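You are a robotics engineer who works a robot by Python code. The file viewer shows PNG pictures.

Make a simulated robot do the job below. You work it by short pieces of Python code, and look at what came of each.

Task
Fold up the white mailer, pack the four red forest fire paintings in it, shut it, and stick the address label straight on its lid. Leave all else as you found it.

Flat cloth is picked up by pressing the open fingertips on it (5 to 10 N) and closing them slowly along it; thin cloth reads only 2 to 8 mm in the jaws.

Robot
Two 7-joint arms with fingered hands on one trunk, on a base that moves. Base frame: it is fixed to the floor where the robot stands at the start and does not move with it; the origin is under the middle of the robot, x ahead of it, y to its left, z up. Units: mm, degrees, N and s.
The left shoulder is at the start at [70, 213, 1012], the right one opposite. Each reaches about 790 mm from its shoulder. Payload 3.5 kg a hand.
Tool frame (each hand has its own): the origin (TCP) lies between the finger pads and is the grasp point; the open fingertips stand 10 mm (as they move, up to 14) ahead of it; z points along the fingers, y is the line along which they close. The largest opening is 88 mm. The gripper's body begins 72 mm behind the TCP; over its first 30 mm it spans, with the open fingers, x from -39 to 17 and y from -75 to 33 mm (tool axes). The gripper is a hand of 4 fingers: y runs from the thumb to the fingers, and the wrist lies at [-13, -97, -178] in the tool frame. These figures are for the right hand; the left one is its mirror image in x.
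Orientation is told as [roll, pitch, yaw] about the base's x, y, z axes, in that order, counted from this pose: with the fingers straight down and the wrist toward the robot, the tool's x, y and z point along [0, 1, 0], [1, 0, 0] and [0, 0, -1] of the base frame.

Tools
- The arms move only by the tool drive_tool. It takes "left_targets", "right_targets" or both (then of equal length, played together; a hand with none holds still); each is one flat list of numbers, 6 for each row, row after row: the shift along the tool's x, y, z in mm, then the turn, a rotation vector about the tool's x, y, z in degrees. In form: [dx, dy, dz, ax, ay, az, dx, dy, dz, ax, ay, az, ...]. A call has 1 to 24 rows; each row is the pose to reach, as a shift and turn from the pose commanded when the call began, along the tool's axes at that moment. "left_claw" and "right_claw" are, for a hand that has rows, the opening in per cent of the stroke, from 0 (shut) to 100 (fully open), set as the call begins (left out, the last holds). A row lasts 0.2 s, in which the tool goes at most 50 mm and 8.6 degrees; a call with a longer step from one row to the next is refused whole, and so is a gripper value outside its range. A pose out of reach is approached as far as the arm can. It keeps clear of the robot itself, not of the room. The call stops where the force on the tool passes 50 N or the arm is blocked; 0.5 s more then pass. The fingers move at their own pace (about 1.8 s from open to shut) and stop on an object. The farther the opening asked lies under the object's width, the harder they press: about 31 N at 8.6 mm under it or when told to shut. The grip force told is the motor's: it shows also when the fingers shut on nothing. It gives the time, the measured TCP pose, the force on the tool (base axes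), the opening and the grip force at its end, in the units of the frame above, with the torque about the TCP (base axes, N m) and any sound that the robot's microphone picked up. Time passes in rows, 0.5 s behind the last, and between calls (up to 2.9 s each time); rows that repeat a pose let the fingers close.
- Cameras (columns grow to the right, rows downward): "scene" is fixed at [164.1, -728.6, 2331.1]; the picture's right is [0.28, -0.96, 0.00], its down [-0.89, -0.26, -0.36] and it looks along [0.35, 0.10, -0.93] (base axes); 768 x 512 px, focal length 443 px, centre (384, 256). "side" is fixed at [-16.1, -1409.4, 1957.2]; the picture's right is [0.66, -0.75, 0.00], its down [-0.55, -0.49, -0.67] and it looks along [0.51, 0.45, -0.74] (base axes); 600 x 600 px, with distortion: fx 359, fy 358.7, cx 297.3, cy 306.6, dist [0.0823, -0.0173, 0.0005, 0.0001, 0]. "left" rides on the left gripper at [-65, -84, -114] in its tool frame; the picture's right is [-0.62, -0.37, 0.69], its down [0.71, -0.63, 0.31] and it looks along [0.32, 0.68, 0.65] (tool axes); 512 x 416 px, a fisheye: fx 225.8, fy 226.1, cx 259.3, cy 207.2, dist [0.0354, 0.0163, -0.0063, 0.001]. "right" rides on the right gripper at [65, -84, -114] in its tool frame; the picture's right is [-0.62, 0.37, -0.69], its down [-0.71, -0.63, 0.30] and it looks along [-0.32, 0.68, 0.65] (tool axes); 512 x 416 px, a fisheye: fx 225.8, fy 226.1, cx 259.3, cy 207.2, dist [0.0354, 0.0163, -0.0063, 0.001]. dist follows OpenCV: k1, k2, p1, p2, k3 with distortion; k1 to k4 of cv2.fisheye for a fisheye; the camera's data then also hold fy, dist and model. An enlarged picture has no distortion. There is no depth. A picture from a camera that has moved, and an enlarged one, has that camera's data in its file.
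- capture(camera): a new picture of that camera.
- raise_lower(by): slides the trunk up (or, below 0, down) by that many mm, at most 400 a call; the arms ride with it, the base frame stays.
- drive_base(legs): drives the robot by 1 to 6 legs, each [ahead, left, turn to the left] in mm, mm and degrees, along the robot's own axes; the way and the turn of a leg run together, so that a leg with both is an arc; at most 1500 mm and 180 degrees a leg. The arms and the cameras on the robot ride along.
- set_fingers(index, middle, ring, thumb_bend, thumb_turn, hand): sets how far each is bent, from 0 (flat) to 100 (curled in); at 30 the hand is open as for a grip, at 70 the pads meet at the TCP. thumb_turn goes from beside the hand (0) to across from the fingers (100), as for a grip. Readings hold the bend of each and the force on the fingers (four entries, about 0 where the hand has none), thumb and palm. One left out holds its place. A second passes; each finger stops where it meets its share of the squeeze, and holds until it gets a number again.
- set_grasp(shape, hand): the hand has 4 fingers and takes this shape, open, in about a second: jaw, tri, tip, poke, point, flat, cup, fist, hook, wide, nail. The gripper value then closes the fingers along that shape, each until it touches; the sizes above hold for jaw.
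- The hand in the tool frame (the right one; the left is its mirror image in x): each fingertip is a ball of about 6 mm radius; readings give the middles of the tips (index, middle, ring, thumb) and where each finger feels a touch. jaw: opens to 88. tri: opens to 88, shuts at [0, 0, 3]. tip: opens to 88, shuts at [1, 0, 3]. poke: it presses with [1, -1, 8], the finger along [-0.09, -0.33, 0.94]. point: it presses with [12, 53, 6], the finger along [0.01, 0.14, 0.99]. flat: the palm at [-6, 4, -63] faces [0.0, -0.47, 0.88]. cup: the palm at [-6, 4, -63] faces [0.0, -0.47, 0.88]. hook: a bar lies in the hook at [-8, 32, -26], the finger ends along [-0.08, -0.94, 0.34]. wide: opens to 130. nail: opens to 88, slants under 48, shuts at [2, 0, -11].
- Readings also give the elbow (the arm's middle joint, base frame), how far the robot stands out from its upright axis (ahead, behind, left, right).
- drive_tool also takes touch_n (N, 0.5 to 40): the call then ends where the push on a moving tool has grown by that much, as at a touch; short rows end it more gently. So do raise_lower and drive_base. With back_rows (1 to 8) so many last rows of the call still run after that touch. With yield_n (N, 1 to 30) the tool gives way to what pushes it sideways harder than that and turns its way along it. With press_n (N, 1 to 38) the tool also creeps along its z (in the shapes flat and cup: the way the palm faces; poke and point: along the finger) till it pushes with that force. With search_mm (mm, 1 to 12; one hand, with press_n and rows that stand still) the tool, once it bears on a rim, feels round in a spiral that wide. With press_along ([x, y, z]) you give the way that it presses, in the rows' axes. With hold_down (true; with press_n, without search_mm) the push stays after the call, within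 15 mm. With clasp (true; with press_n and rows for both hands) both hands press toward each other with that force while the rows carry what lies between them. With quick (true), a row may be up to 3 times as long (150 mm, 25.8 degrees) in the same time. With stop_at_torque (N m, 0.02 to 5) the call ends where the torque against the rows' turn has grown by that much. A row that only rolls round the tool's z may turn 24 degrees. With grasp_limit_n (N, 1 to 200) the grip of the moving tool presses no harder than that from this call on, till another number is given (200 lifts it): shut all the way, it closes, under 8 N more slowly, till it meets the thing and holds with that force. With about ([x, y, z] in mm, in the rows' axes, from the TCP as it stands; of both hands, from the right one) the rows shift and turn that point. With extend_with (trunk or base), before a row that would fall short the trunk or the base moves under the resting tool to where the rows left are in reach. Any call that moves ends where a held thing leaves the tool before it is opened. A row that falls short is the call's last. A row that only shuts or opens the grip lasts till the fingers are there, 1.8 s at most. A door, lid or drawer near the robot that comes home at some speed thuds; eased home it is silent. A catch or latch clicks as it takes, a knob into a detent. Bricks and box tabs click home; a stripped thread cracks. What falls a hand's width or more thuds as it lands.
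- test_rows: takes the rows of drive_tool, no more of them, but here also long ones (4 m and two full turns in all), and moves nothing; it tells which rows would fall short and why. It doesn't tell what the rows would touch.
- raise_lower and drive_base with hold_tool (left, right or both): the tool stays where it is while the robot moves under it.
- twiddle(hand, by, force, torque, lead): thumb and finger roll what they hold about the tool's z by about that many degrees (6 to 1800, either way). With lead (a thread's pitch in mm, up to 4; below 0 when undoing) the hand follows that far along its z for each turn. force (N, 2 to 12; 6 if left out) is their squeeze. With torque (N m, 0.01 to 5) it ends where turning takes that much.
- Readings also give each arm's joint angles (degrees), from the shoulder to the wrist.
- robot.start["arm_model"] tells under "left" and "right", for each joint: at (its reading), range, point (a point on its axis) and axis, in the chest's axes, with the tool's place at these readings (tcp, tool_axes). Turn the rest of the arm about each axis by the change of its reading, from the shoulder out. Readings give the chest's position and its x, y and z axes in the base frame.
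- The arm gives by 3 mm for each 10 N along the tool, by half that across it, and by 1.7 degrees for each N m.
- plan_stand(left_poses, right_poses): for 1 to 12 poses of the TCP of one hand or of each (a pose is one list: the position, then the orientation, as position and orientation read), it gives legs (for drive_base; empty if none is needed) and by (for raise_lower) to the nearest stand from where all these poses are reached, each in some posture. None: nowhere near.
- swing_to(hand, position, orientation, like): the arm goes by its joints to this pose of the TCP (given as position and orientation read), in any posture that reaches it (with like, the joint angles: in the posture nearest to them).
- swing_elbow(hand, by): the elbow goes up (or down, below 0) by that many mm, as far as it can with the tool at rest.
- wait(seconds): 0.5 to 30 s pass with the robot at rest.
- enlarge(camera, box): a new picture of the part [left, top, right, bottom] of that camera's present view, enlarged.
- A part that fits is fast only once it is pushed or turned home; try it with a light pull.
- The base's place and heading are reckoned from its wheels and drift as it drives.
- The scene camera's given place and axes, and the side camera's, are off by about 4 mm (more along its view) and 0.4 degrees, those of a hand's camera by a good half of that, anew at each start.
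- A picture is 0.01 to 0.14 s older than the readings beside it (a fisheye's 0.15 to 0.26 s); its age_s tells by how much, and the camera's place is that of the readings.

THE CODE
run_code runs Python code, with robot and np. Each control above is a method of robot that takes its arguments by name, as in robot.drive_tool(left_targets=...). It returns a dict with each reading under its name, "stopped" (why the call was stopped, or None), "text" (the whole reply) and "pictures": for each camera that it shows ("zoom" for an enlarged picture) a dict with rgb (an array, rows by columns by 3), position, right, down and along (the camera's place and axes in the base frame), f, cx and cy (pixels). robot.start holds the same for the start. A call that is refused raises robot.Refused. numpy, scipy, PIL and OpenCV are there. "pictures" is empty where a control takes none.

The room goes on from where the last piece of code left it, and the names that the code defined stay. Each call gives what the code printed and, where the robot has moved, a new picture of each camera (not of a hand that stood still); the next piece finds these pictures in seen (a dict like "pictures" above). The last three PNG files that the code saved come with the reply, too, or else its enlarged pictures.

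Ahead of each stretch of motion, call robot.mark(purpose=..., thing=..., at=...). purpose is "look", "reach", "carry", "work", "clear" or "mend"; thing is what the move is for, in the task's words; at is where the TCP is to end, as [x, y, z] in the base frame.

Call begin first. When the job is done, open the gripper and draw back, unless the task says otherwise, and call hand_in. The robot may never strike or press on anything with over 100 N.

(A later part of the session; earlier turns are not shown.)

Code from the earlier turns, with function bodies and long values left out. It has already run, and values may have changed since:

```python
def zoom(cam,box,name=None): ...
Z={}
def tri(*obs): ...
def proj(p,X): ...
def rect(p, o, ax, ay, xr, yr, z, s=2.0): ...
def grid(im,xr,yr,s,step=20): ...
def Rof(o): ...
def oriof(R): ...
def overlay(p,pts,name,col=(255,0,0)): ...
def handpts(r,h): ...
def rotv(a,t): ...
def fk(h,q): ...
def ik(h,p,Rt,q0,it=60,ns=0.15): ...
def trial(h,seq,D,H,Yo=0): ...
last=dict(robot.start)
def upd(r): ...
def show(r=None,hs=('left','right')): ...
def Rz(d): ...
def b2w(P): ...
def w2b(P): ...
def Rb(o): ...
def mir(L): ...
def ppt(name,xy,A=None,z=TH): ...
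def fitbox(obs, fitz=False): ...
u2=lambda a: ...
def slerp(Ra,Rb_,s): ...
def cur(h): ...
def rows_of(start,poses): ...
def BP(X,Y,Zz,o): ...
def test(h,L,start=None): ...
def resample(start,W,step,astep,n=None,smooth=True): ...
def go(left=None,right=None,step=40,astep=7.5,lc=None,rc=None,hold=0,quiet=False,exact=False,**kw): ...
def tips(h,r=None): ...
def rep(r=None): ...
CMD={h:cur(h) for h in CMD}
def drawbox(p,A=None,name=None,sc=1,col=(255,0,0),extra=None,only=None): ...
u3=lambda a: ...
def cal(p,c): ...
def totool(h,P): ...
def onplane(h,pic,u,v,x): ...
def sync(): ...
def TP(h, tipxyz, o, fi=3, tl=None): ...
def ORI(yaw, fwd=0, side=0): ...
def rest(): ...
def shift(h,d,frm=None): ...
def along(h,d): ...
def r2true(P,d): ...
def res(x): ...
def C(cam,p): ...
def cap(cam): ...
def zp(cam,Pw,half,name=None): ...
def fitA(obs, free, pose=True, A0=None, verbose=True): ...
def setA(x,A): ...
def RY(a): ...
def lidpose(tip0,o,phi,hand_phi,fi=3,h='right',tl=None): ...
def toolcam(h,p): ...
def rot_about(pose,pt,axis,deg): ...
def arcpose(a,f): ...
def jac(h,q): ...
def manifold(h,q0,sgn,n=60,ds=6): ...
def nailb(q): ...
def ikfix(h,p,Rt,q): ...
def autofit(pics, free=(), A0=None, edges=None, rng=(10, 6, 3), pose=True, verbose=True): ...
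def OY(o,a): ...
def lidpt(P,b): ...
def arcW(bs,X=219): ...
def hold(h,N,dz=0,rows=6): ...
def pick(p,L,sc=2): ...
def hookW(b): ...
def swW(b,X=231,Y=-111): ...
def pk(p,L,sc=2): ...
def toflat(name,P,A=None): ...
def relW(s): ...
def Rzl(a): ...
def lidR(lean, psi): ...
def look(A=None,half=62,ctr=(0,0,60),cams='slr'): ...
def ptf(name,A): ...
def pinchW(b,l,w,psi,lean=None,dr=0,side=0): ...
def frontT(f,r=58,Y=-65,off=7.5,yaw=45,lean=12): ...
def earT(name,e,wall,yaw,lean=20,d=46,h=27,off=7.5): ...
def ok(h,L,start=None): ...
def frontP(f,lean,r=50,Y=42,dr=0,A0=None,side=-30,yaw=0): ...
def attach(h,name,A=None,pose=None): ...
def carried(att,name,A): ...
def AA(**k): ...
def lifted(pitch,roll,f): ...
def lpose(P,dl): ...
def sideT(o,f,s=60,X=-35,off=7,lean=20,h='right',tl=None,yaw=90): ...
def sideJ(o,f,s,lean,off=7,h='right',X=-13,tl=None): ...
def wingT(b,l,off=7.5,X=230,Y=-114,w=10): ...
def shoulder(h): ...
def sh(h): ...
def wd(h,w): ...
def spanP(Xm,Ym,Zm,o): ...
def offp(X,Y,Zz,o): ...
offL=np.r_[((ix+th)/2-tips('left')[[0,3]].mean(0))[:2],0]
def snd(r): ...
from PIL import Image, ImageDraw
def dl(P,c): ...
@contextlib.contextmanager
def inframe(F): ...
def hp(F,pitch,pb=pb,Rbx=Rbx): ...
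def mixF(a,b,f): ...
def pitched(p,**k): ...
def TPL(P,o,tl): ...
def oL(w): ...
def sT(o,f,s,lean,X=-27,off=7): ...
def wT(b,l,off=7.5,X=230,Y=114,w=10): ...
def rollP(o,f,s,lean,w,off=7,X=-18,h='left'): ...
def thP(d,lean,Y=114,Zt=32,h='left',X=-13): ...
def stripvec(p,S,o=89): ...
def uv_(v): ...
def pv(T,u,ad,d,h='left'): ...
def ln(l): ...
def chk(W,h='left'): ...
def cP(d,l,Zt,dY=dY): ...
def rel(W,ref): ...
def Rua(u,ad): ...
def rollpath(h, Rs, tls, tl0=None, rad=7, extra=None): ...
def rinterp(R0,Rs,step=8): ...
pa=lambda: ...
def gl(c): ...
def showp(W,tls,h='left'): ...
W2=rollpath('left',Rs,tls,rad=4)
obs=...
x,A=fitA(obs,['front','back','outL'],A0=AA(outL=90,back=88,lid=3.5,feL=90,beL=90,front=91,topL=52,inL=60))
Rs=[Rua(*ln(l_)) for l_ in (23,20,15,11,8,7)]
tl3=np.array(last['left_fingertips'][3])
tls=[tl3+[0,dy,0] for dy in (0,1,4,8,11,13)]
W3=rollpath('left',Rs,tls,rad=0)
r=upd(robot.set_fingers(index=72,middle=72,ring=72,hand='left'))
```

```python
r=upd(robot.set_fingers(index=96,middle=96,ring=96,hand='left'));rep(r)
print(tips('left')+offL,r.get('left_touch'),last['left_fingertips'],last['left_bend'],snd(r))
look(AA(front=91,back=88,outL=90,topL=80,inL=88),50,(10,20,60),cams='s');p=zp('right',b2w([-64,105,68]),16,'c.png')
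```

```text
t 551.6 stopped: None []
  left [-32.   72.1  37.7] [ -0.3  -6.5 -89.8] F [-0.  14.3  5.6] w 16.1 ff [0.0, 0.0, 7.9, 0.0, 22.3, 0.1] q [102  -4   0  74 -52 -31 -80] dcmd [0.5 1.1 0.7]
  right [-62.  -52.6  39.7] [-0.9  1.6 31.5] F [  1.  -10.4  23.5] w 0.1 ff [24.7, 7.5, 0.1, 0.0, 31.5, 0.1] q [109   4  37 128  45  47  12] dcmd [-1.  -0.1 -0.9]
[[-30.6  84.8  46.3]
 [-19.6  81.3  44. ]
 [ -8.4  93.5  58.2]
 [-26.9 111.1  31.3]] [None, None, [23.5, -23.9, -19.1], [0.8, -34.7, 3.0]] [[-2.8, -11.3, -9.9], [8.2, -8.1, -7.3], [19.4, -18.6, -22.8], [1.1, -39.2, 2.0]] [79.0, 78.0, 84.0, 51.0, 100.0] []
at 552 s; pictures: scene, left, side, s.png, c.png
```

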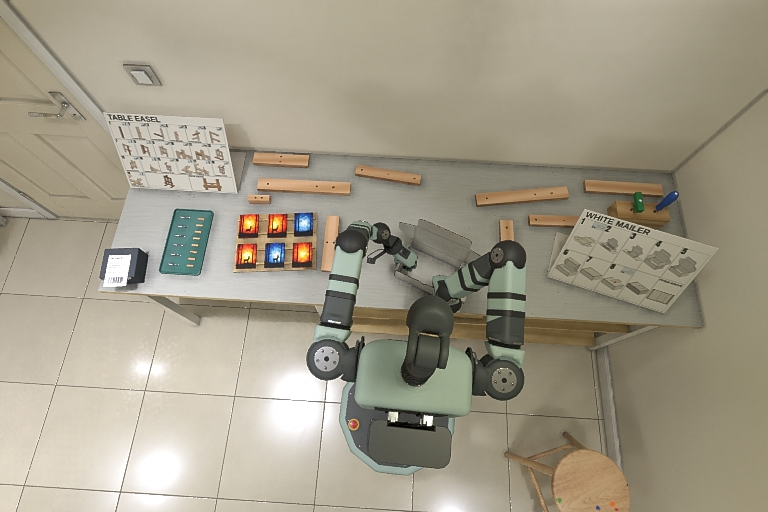

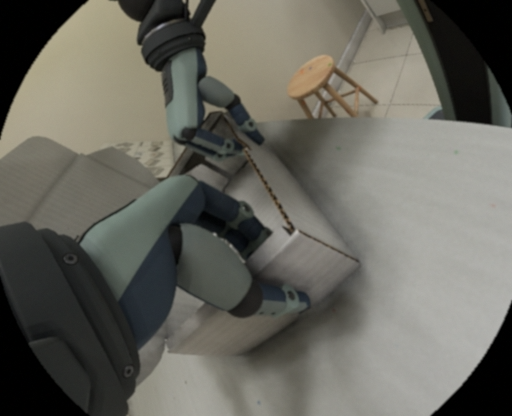

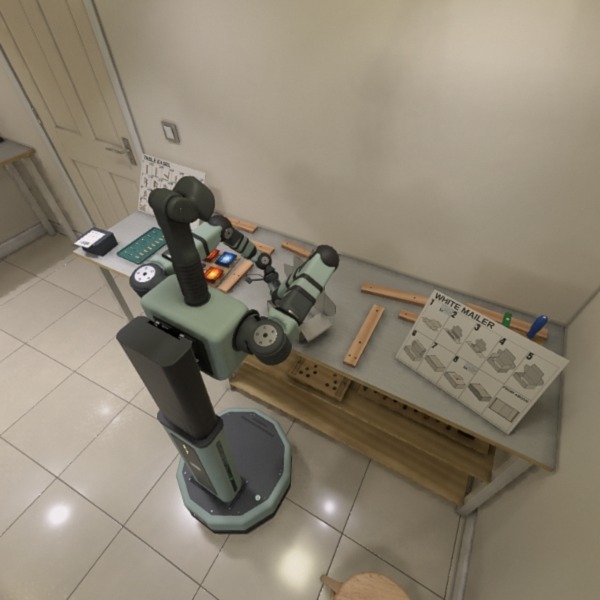

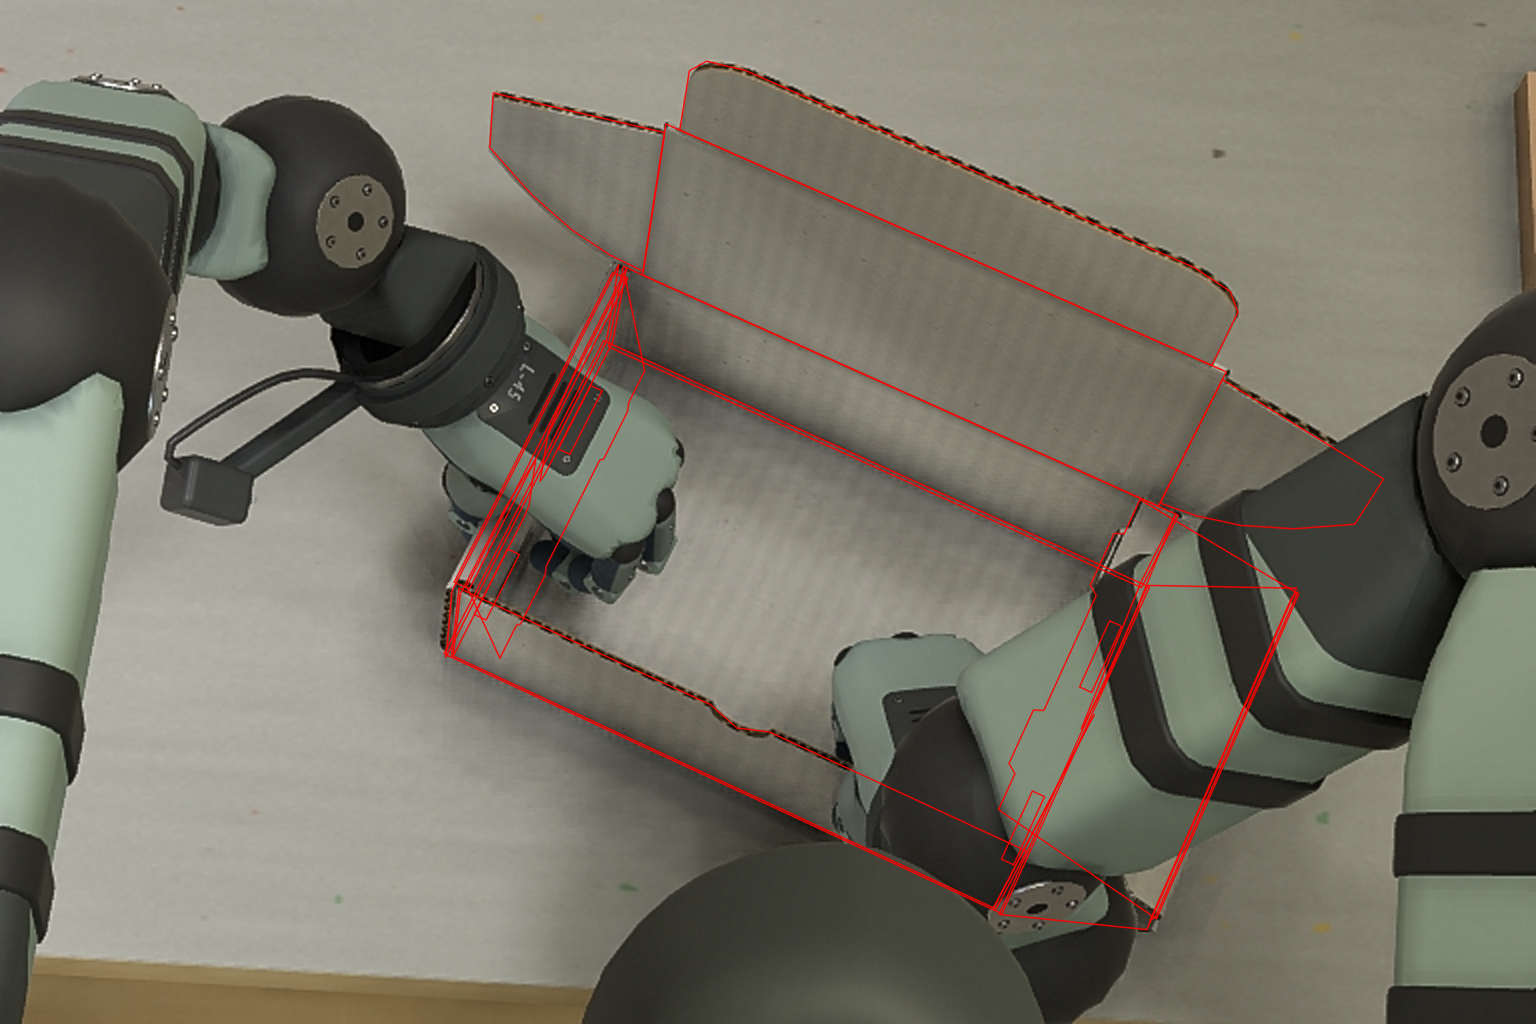

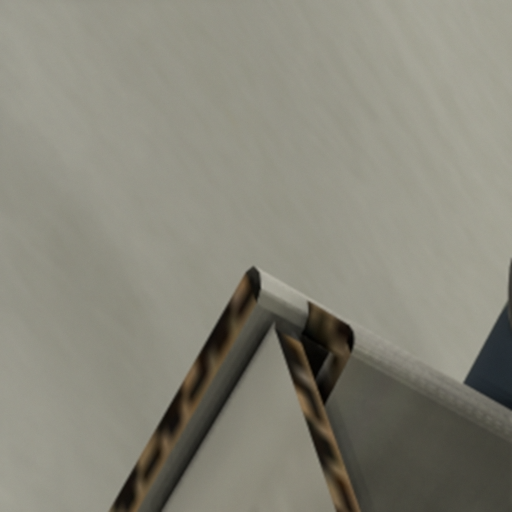

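```python
print(r['text'][-600:])
p6=zp('right',b2w([-64,105,62]),12,'c.png');stripvec(p6,'L',90)
p1=zp('scene',b2w([0,90,35]),24);Image.fromarray(p1['rgb']).resize((1536,1024),Image.BICUBIC).save('a.png')
p5=zp('right',b2w([10,102,30]),45);Image.fromarray(p5['rgb']).resize((1024,1024),Image.BICUBIC).save('b.png')
for a_ in (160,165,170,175,180):
    A_=AA(outL=90,topL=75,inL=a_-75);uv=proj(p6,b2w(ppt('inL',[(-64.08,183.85),(-63.4,199)],A_,z=0)));d_=uv[1]-uv[0];print(a_,np.degrees(np.arctan2(d_[1],d_[0])))
uv=proj(p6,b2w(ppt('outL',[(-67.5,177.9),(-67.5,160)],A_,z=0)));d_=uv[1]-uv[0];print('out',np.degrees(np.arctan2(d_[1],d_[0])))
```

```text
0, 74.0, 68.0, 97.0]
right_finger forces: [24.7, 7.5, 0.1, 0.0, 31.5, 0.1]
right_fingertips: [[3.7, 1.7, 2.1], [-8.9, -3.1, -1.1], [-22.1, -6.8, -3.5], [7.8, -6.3, 0.8]]
right_touch: [[6.3, -0.4, 1.7], [-7.2, -6.7, 0.8], -, [5.5, -2.9, 1.3]]
right_joint angles: [108.9, 3.7, 37.1, 128.1, 45.1, 46.7, 12.5]
right_elbow: [649.7, -944.4, 1269.0]
trunk travel left (down, up): [-760.0, 80.0]
robot x, y, heading: [262.0, -799.1, 10.2]
stands out: [567.0, 265.0, 270.0, 286.0]
chest position: [262.4, -798.5, 1195.4]
chest axes: [[0.984, 0.1782, -0.0014], [-0.1782, 0.984, -0.0008], [0.0012, 0.0011, 1.0]]
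30 [319. 121.] [ 48.3 -27.2] perp 48.6 ang -29.4
40 [321. 120.] [47.5 -9.6] perp 33.2 ang -11.4
50 [322. 120.] [45.3  8.3] perp 16.9 ang 10.4
60 [323. 121.] [41.7 25.8] perp 0.1 ang 31.8
70 [324. 122.] [36.8 42.4] perp 16.6 ang 49.1
80 [325. 123.] [30.8 57.6] perp 32.6 ang 61.9
90 [326. 125.] [23.9 70.8] perp 47.6 ang 71.4
160 107.1749114754671
165 109.74198604261954
170 112.47410381247454
175 115.4216801226771
180 118.64662170927983
out 118.7642198558832
at 552 s; pictures: c.png, a.png, b.png
```

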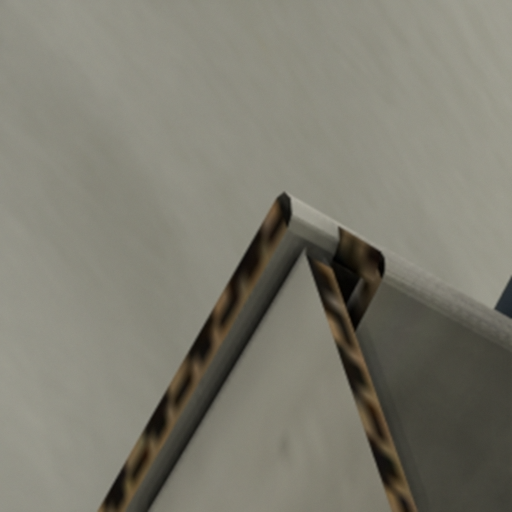

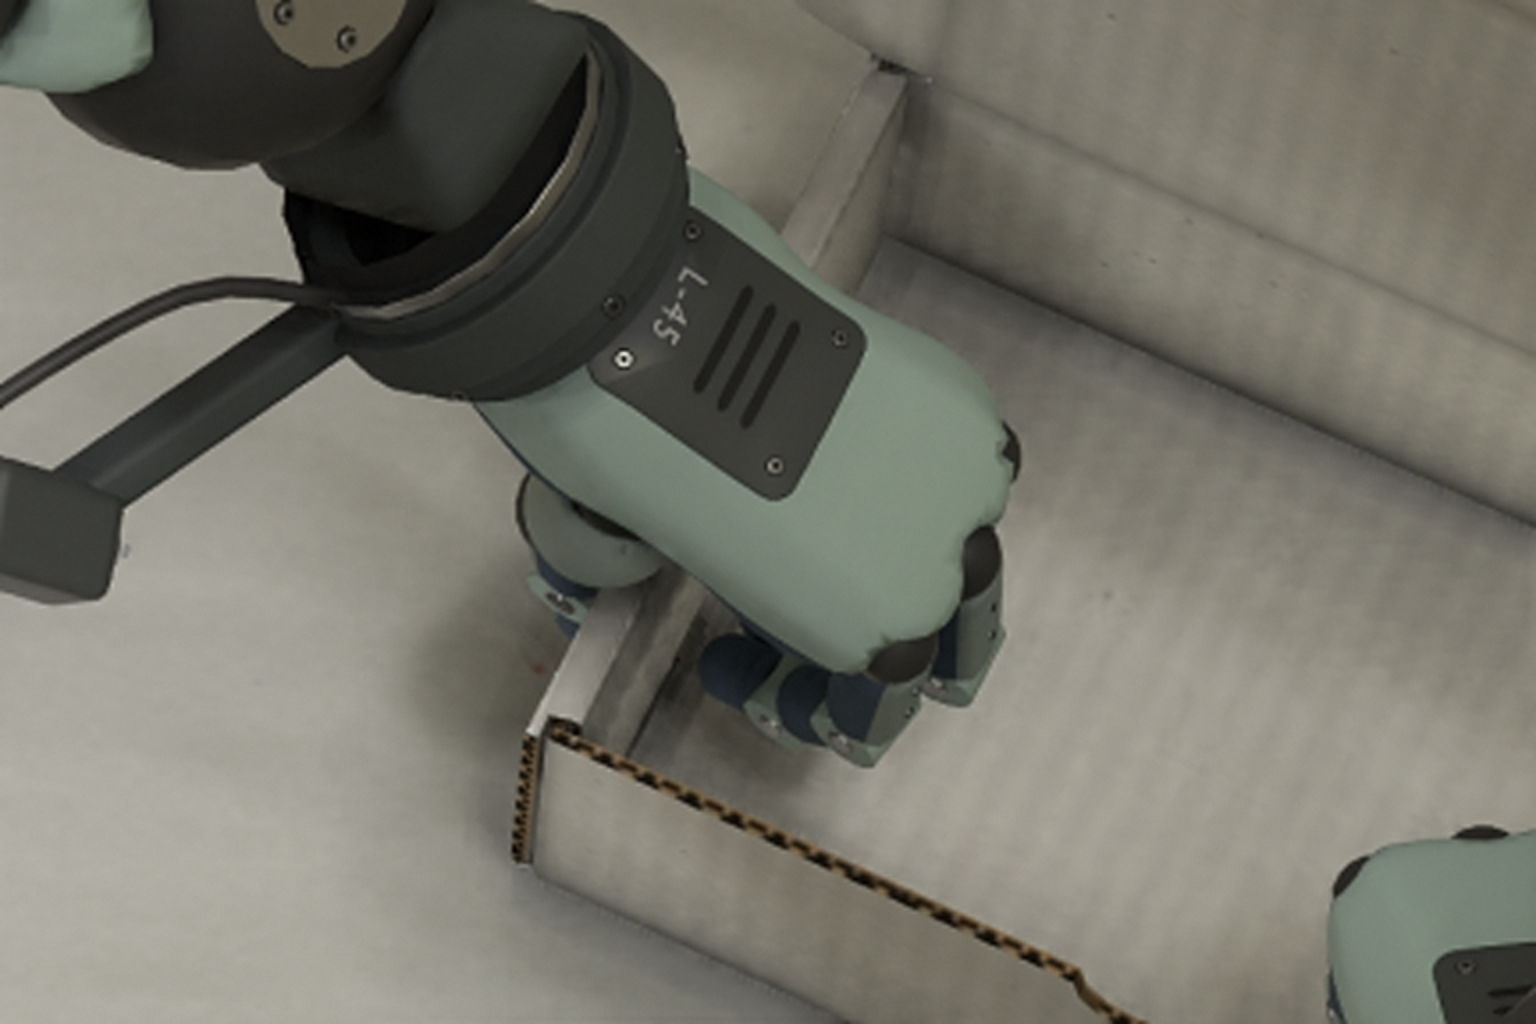

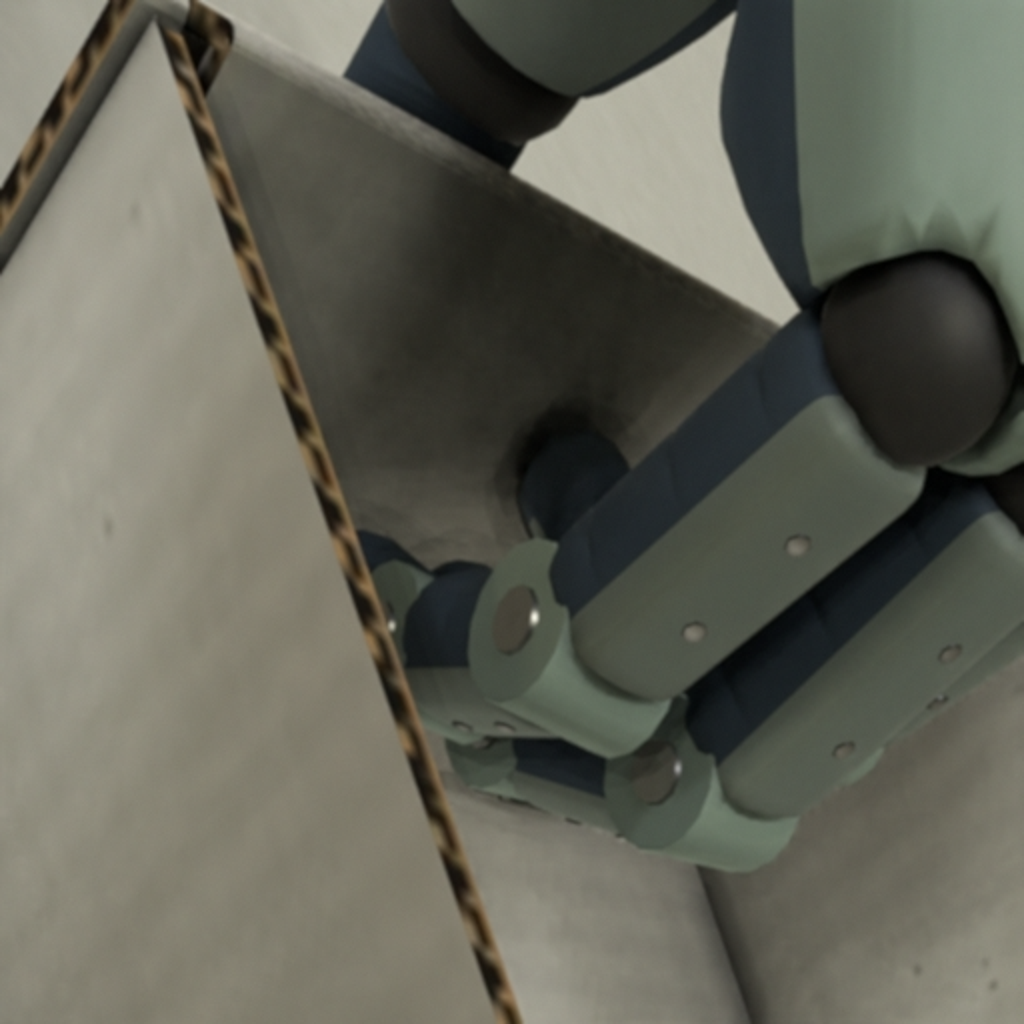

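```python
rest()
W=[shift('left',[0,0,dz]) for dz in (-1.5,-3,-4.5,-6,-7,-7)]
robot.mark(purpose='work',thing='left side wall of the mailer (push the tabs into the slots)',at=W[-1][0].tolist())
r=go(left=W,exact=True,press_n=18,press_along=pa())
print(tips('left')+offL,r.get('left_touch'),last['left_bend'],snd(r))
look(AA(front=91,back=88,outL=90,topL=80,inL=100),50,(10,20,60),cams='s');p6=zp('right',b2w([-64,105,62]),12,'c.png')
```

```text
t 553.0 stopped: None ["left joints allow a turn about the tool's z of: [130.0, -130.0]"]
  left [-31.6  70.5  33.7] [  0.   -5.9 -90. ] F [-1.  17.1 14.5] w 20.0 ff [0.1, 0.1, 11.0, 0.0, 28.8, 0.0] q [101  -4  -1  73 -51 -30 -80] dcmd [0. 0. 0.]
  right [-62.1 -52.6  39.6] [-0.9  1.4 31.5] F [  1.4 -10.3  24.5] w 0.1 ff [25.1, 7.7, 0.0, 0.0, 31.8, 0.0] q [109   4  37 128  45  47  12] dcmd [ 0.3  0.4 -0.9]
[[-31.4  87.1  53. ]
 [-19.2  79.6  40.2]
 [ -7.2  92.   56. ]
 [-26.3 110.6  27.9]] [None, None, [22.5, -24.7, -20.7], [1.6, -35.7, 3.1]] [85.0, 78.0, 85.0, 49.0, 99.0] []
at 553 s; pictures: scene, left, side, s.png, c.png
```

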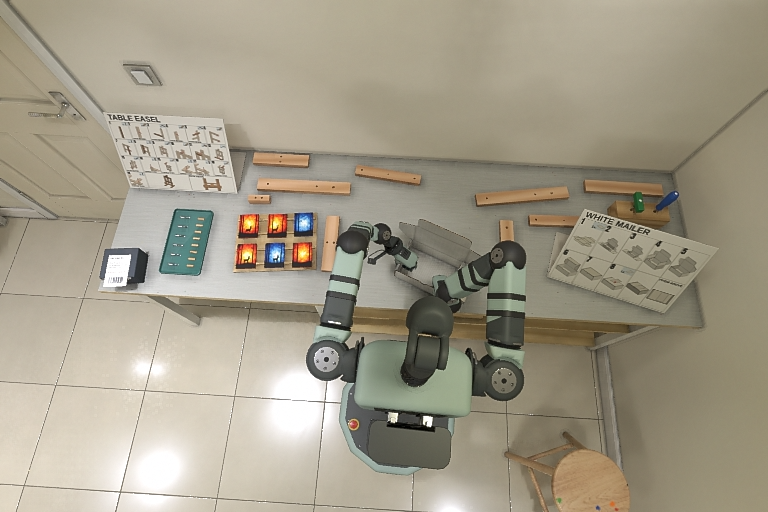

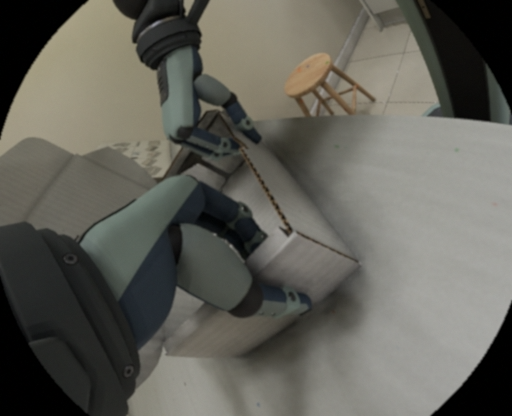

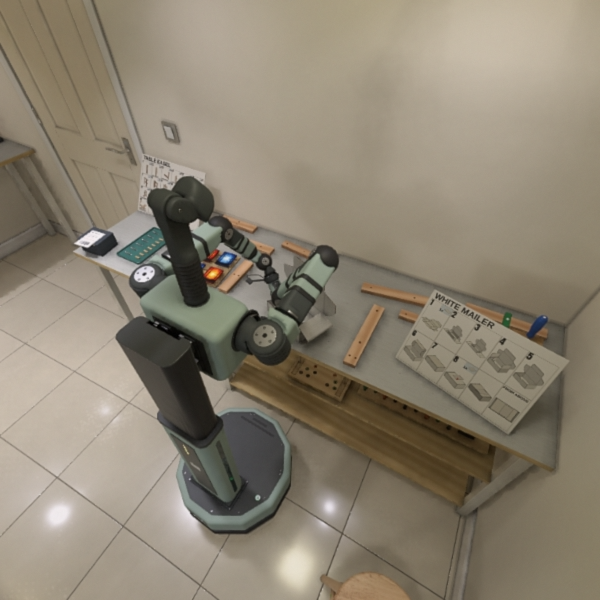

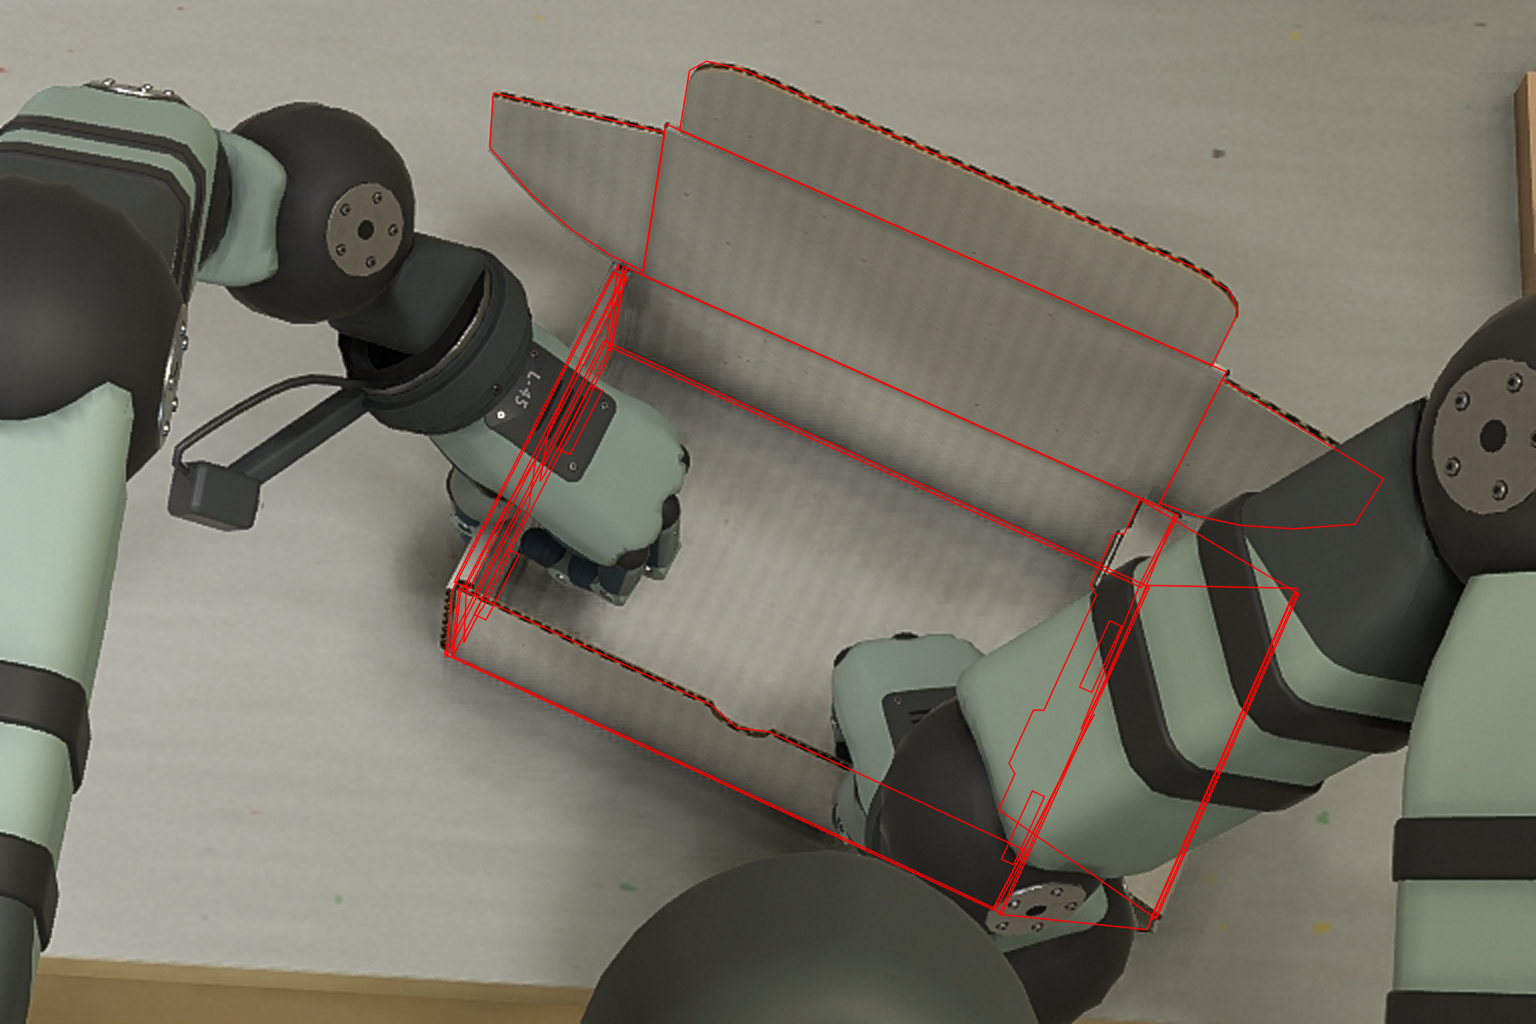

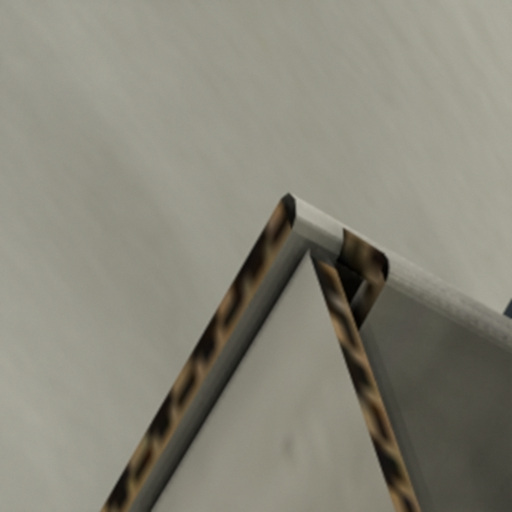

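```python
p=zoom('scene',[548,235,668,315]);Image.fromarray(p['rgb']).resize((1536,1024),Image.BICUBIC).save('a.png')
p=zoom('side',[395,310,520,435]);Image.fromarray(p['rgb']).resize((1200,1200),Image.BICUBIC).save('b.png')
p1=zp('scene',b2w([-35,100,10]),9);Image.fromarray(p1['rgb']).resize((1536,1024),Image.BICUBIC).save('c.png')
```

```text
at 553 s; pictures: a.png, b.png, c.png
```

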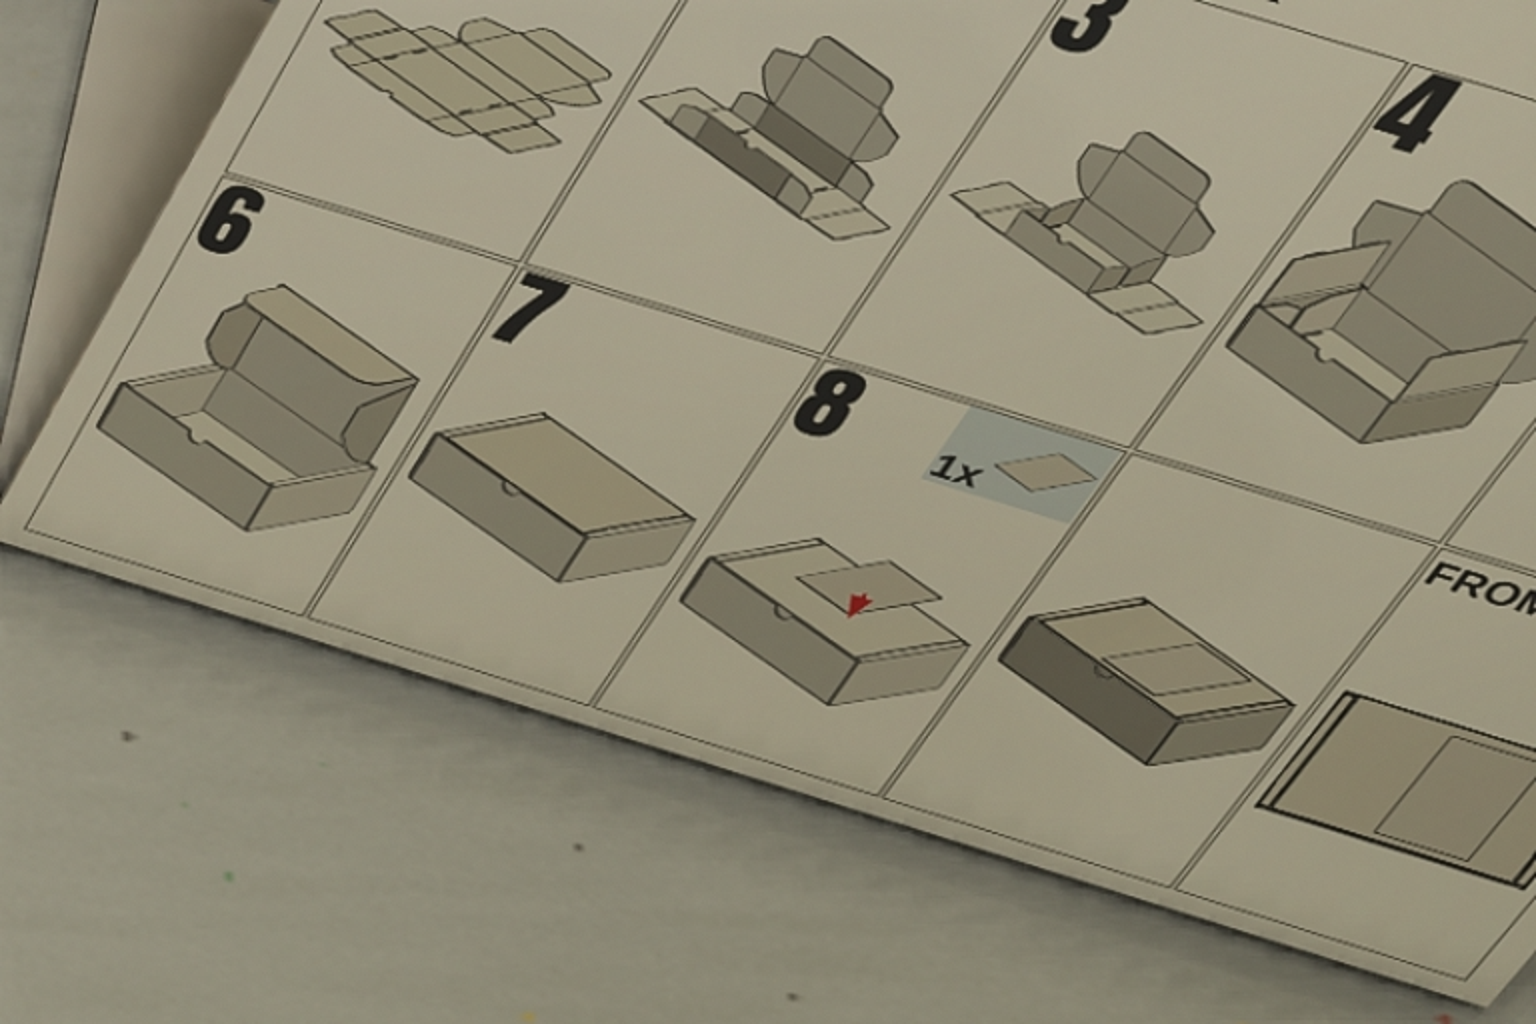

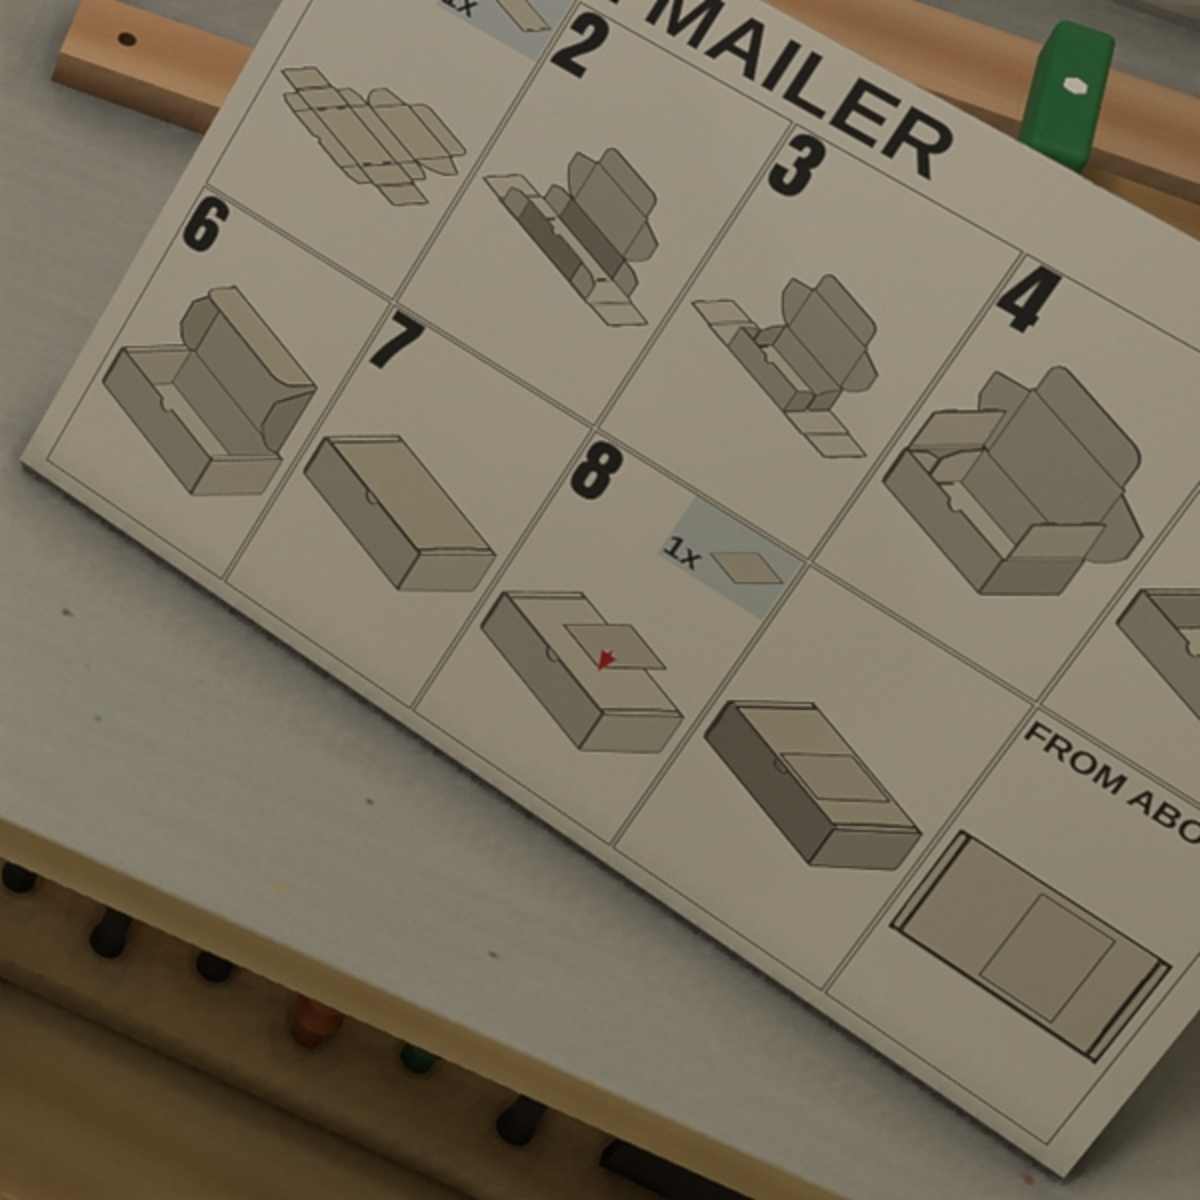

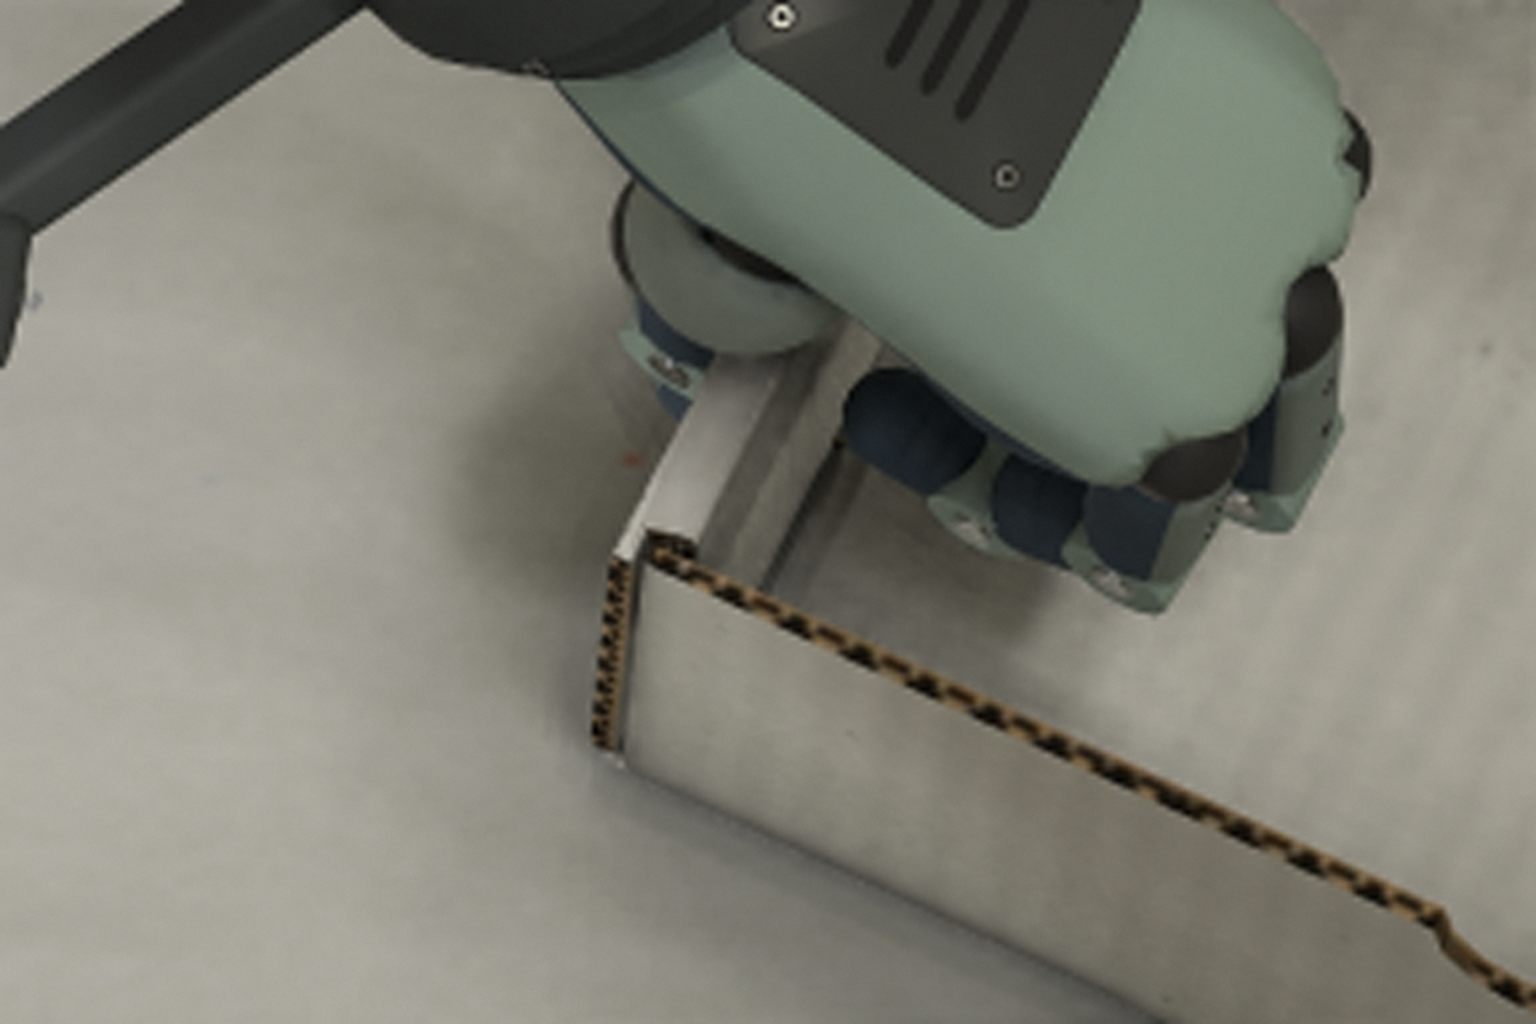

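```python
robot.mark(purpose='work',thing='left side wall of the mailer (clamp the roll)',at=shift('left',[0,24,-3])[0].tolist())
r=upd(robot.set_fingers(index=67,middle=67,ring=78,hand='left'));rep(r);print(tips('left')+offL,last['left_fingertips'],last['left_bend'])
look(AA(front=91,back=88,outL=90,topL=60,inL=110),50,(10,20,60),cams='s');p6=zp('right',b2w([-64,105,62]),12,'c.png')
```

```text
t 554.0 stopped: None []
  left [-31.6  68.3  34.3] [ -0.   -7.  -89.8] F [ 0.3 15.2 14.5] w 27.9 ff [0.1, 0.0, 1.5, 0.0, 20.1, 0.0] q [101  -4   0  73 -52 -31 -80] dcmd [-0.  -2.1  0.6]
  right [-61.9 -53.3  39.9] [-0.9  1.4 31.5] F [  0.5 -10.4  25.3] w 0.1 ff [24.6, 7.6, 0.0, 0.0, 31.8, 0.1] q [109   4  37 128  45  47  12] dcmd [ 0.5 -0.2 -0.6]
[[-31.9  70.1  39.2]
 [-18.   59.5  32.3]
 [ -6.9  80.3  41.4]
 [-27.3 111.1  26.7]] [[-4.4, -0.9, -5.0], [9.4, 8.8, 3.1], [20.6, -10.7, -8.4], [0.3, -43.1, 2.4]] [75.0, 67.0, 77.0, 42.0, 99.0]
at 554 s; pictures: scene, left, side, s.png, c.png
```

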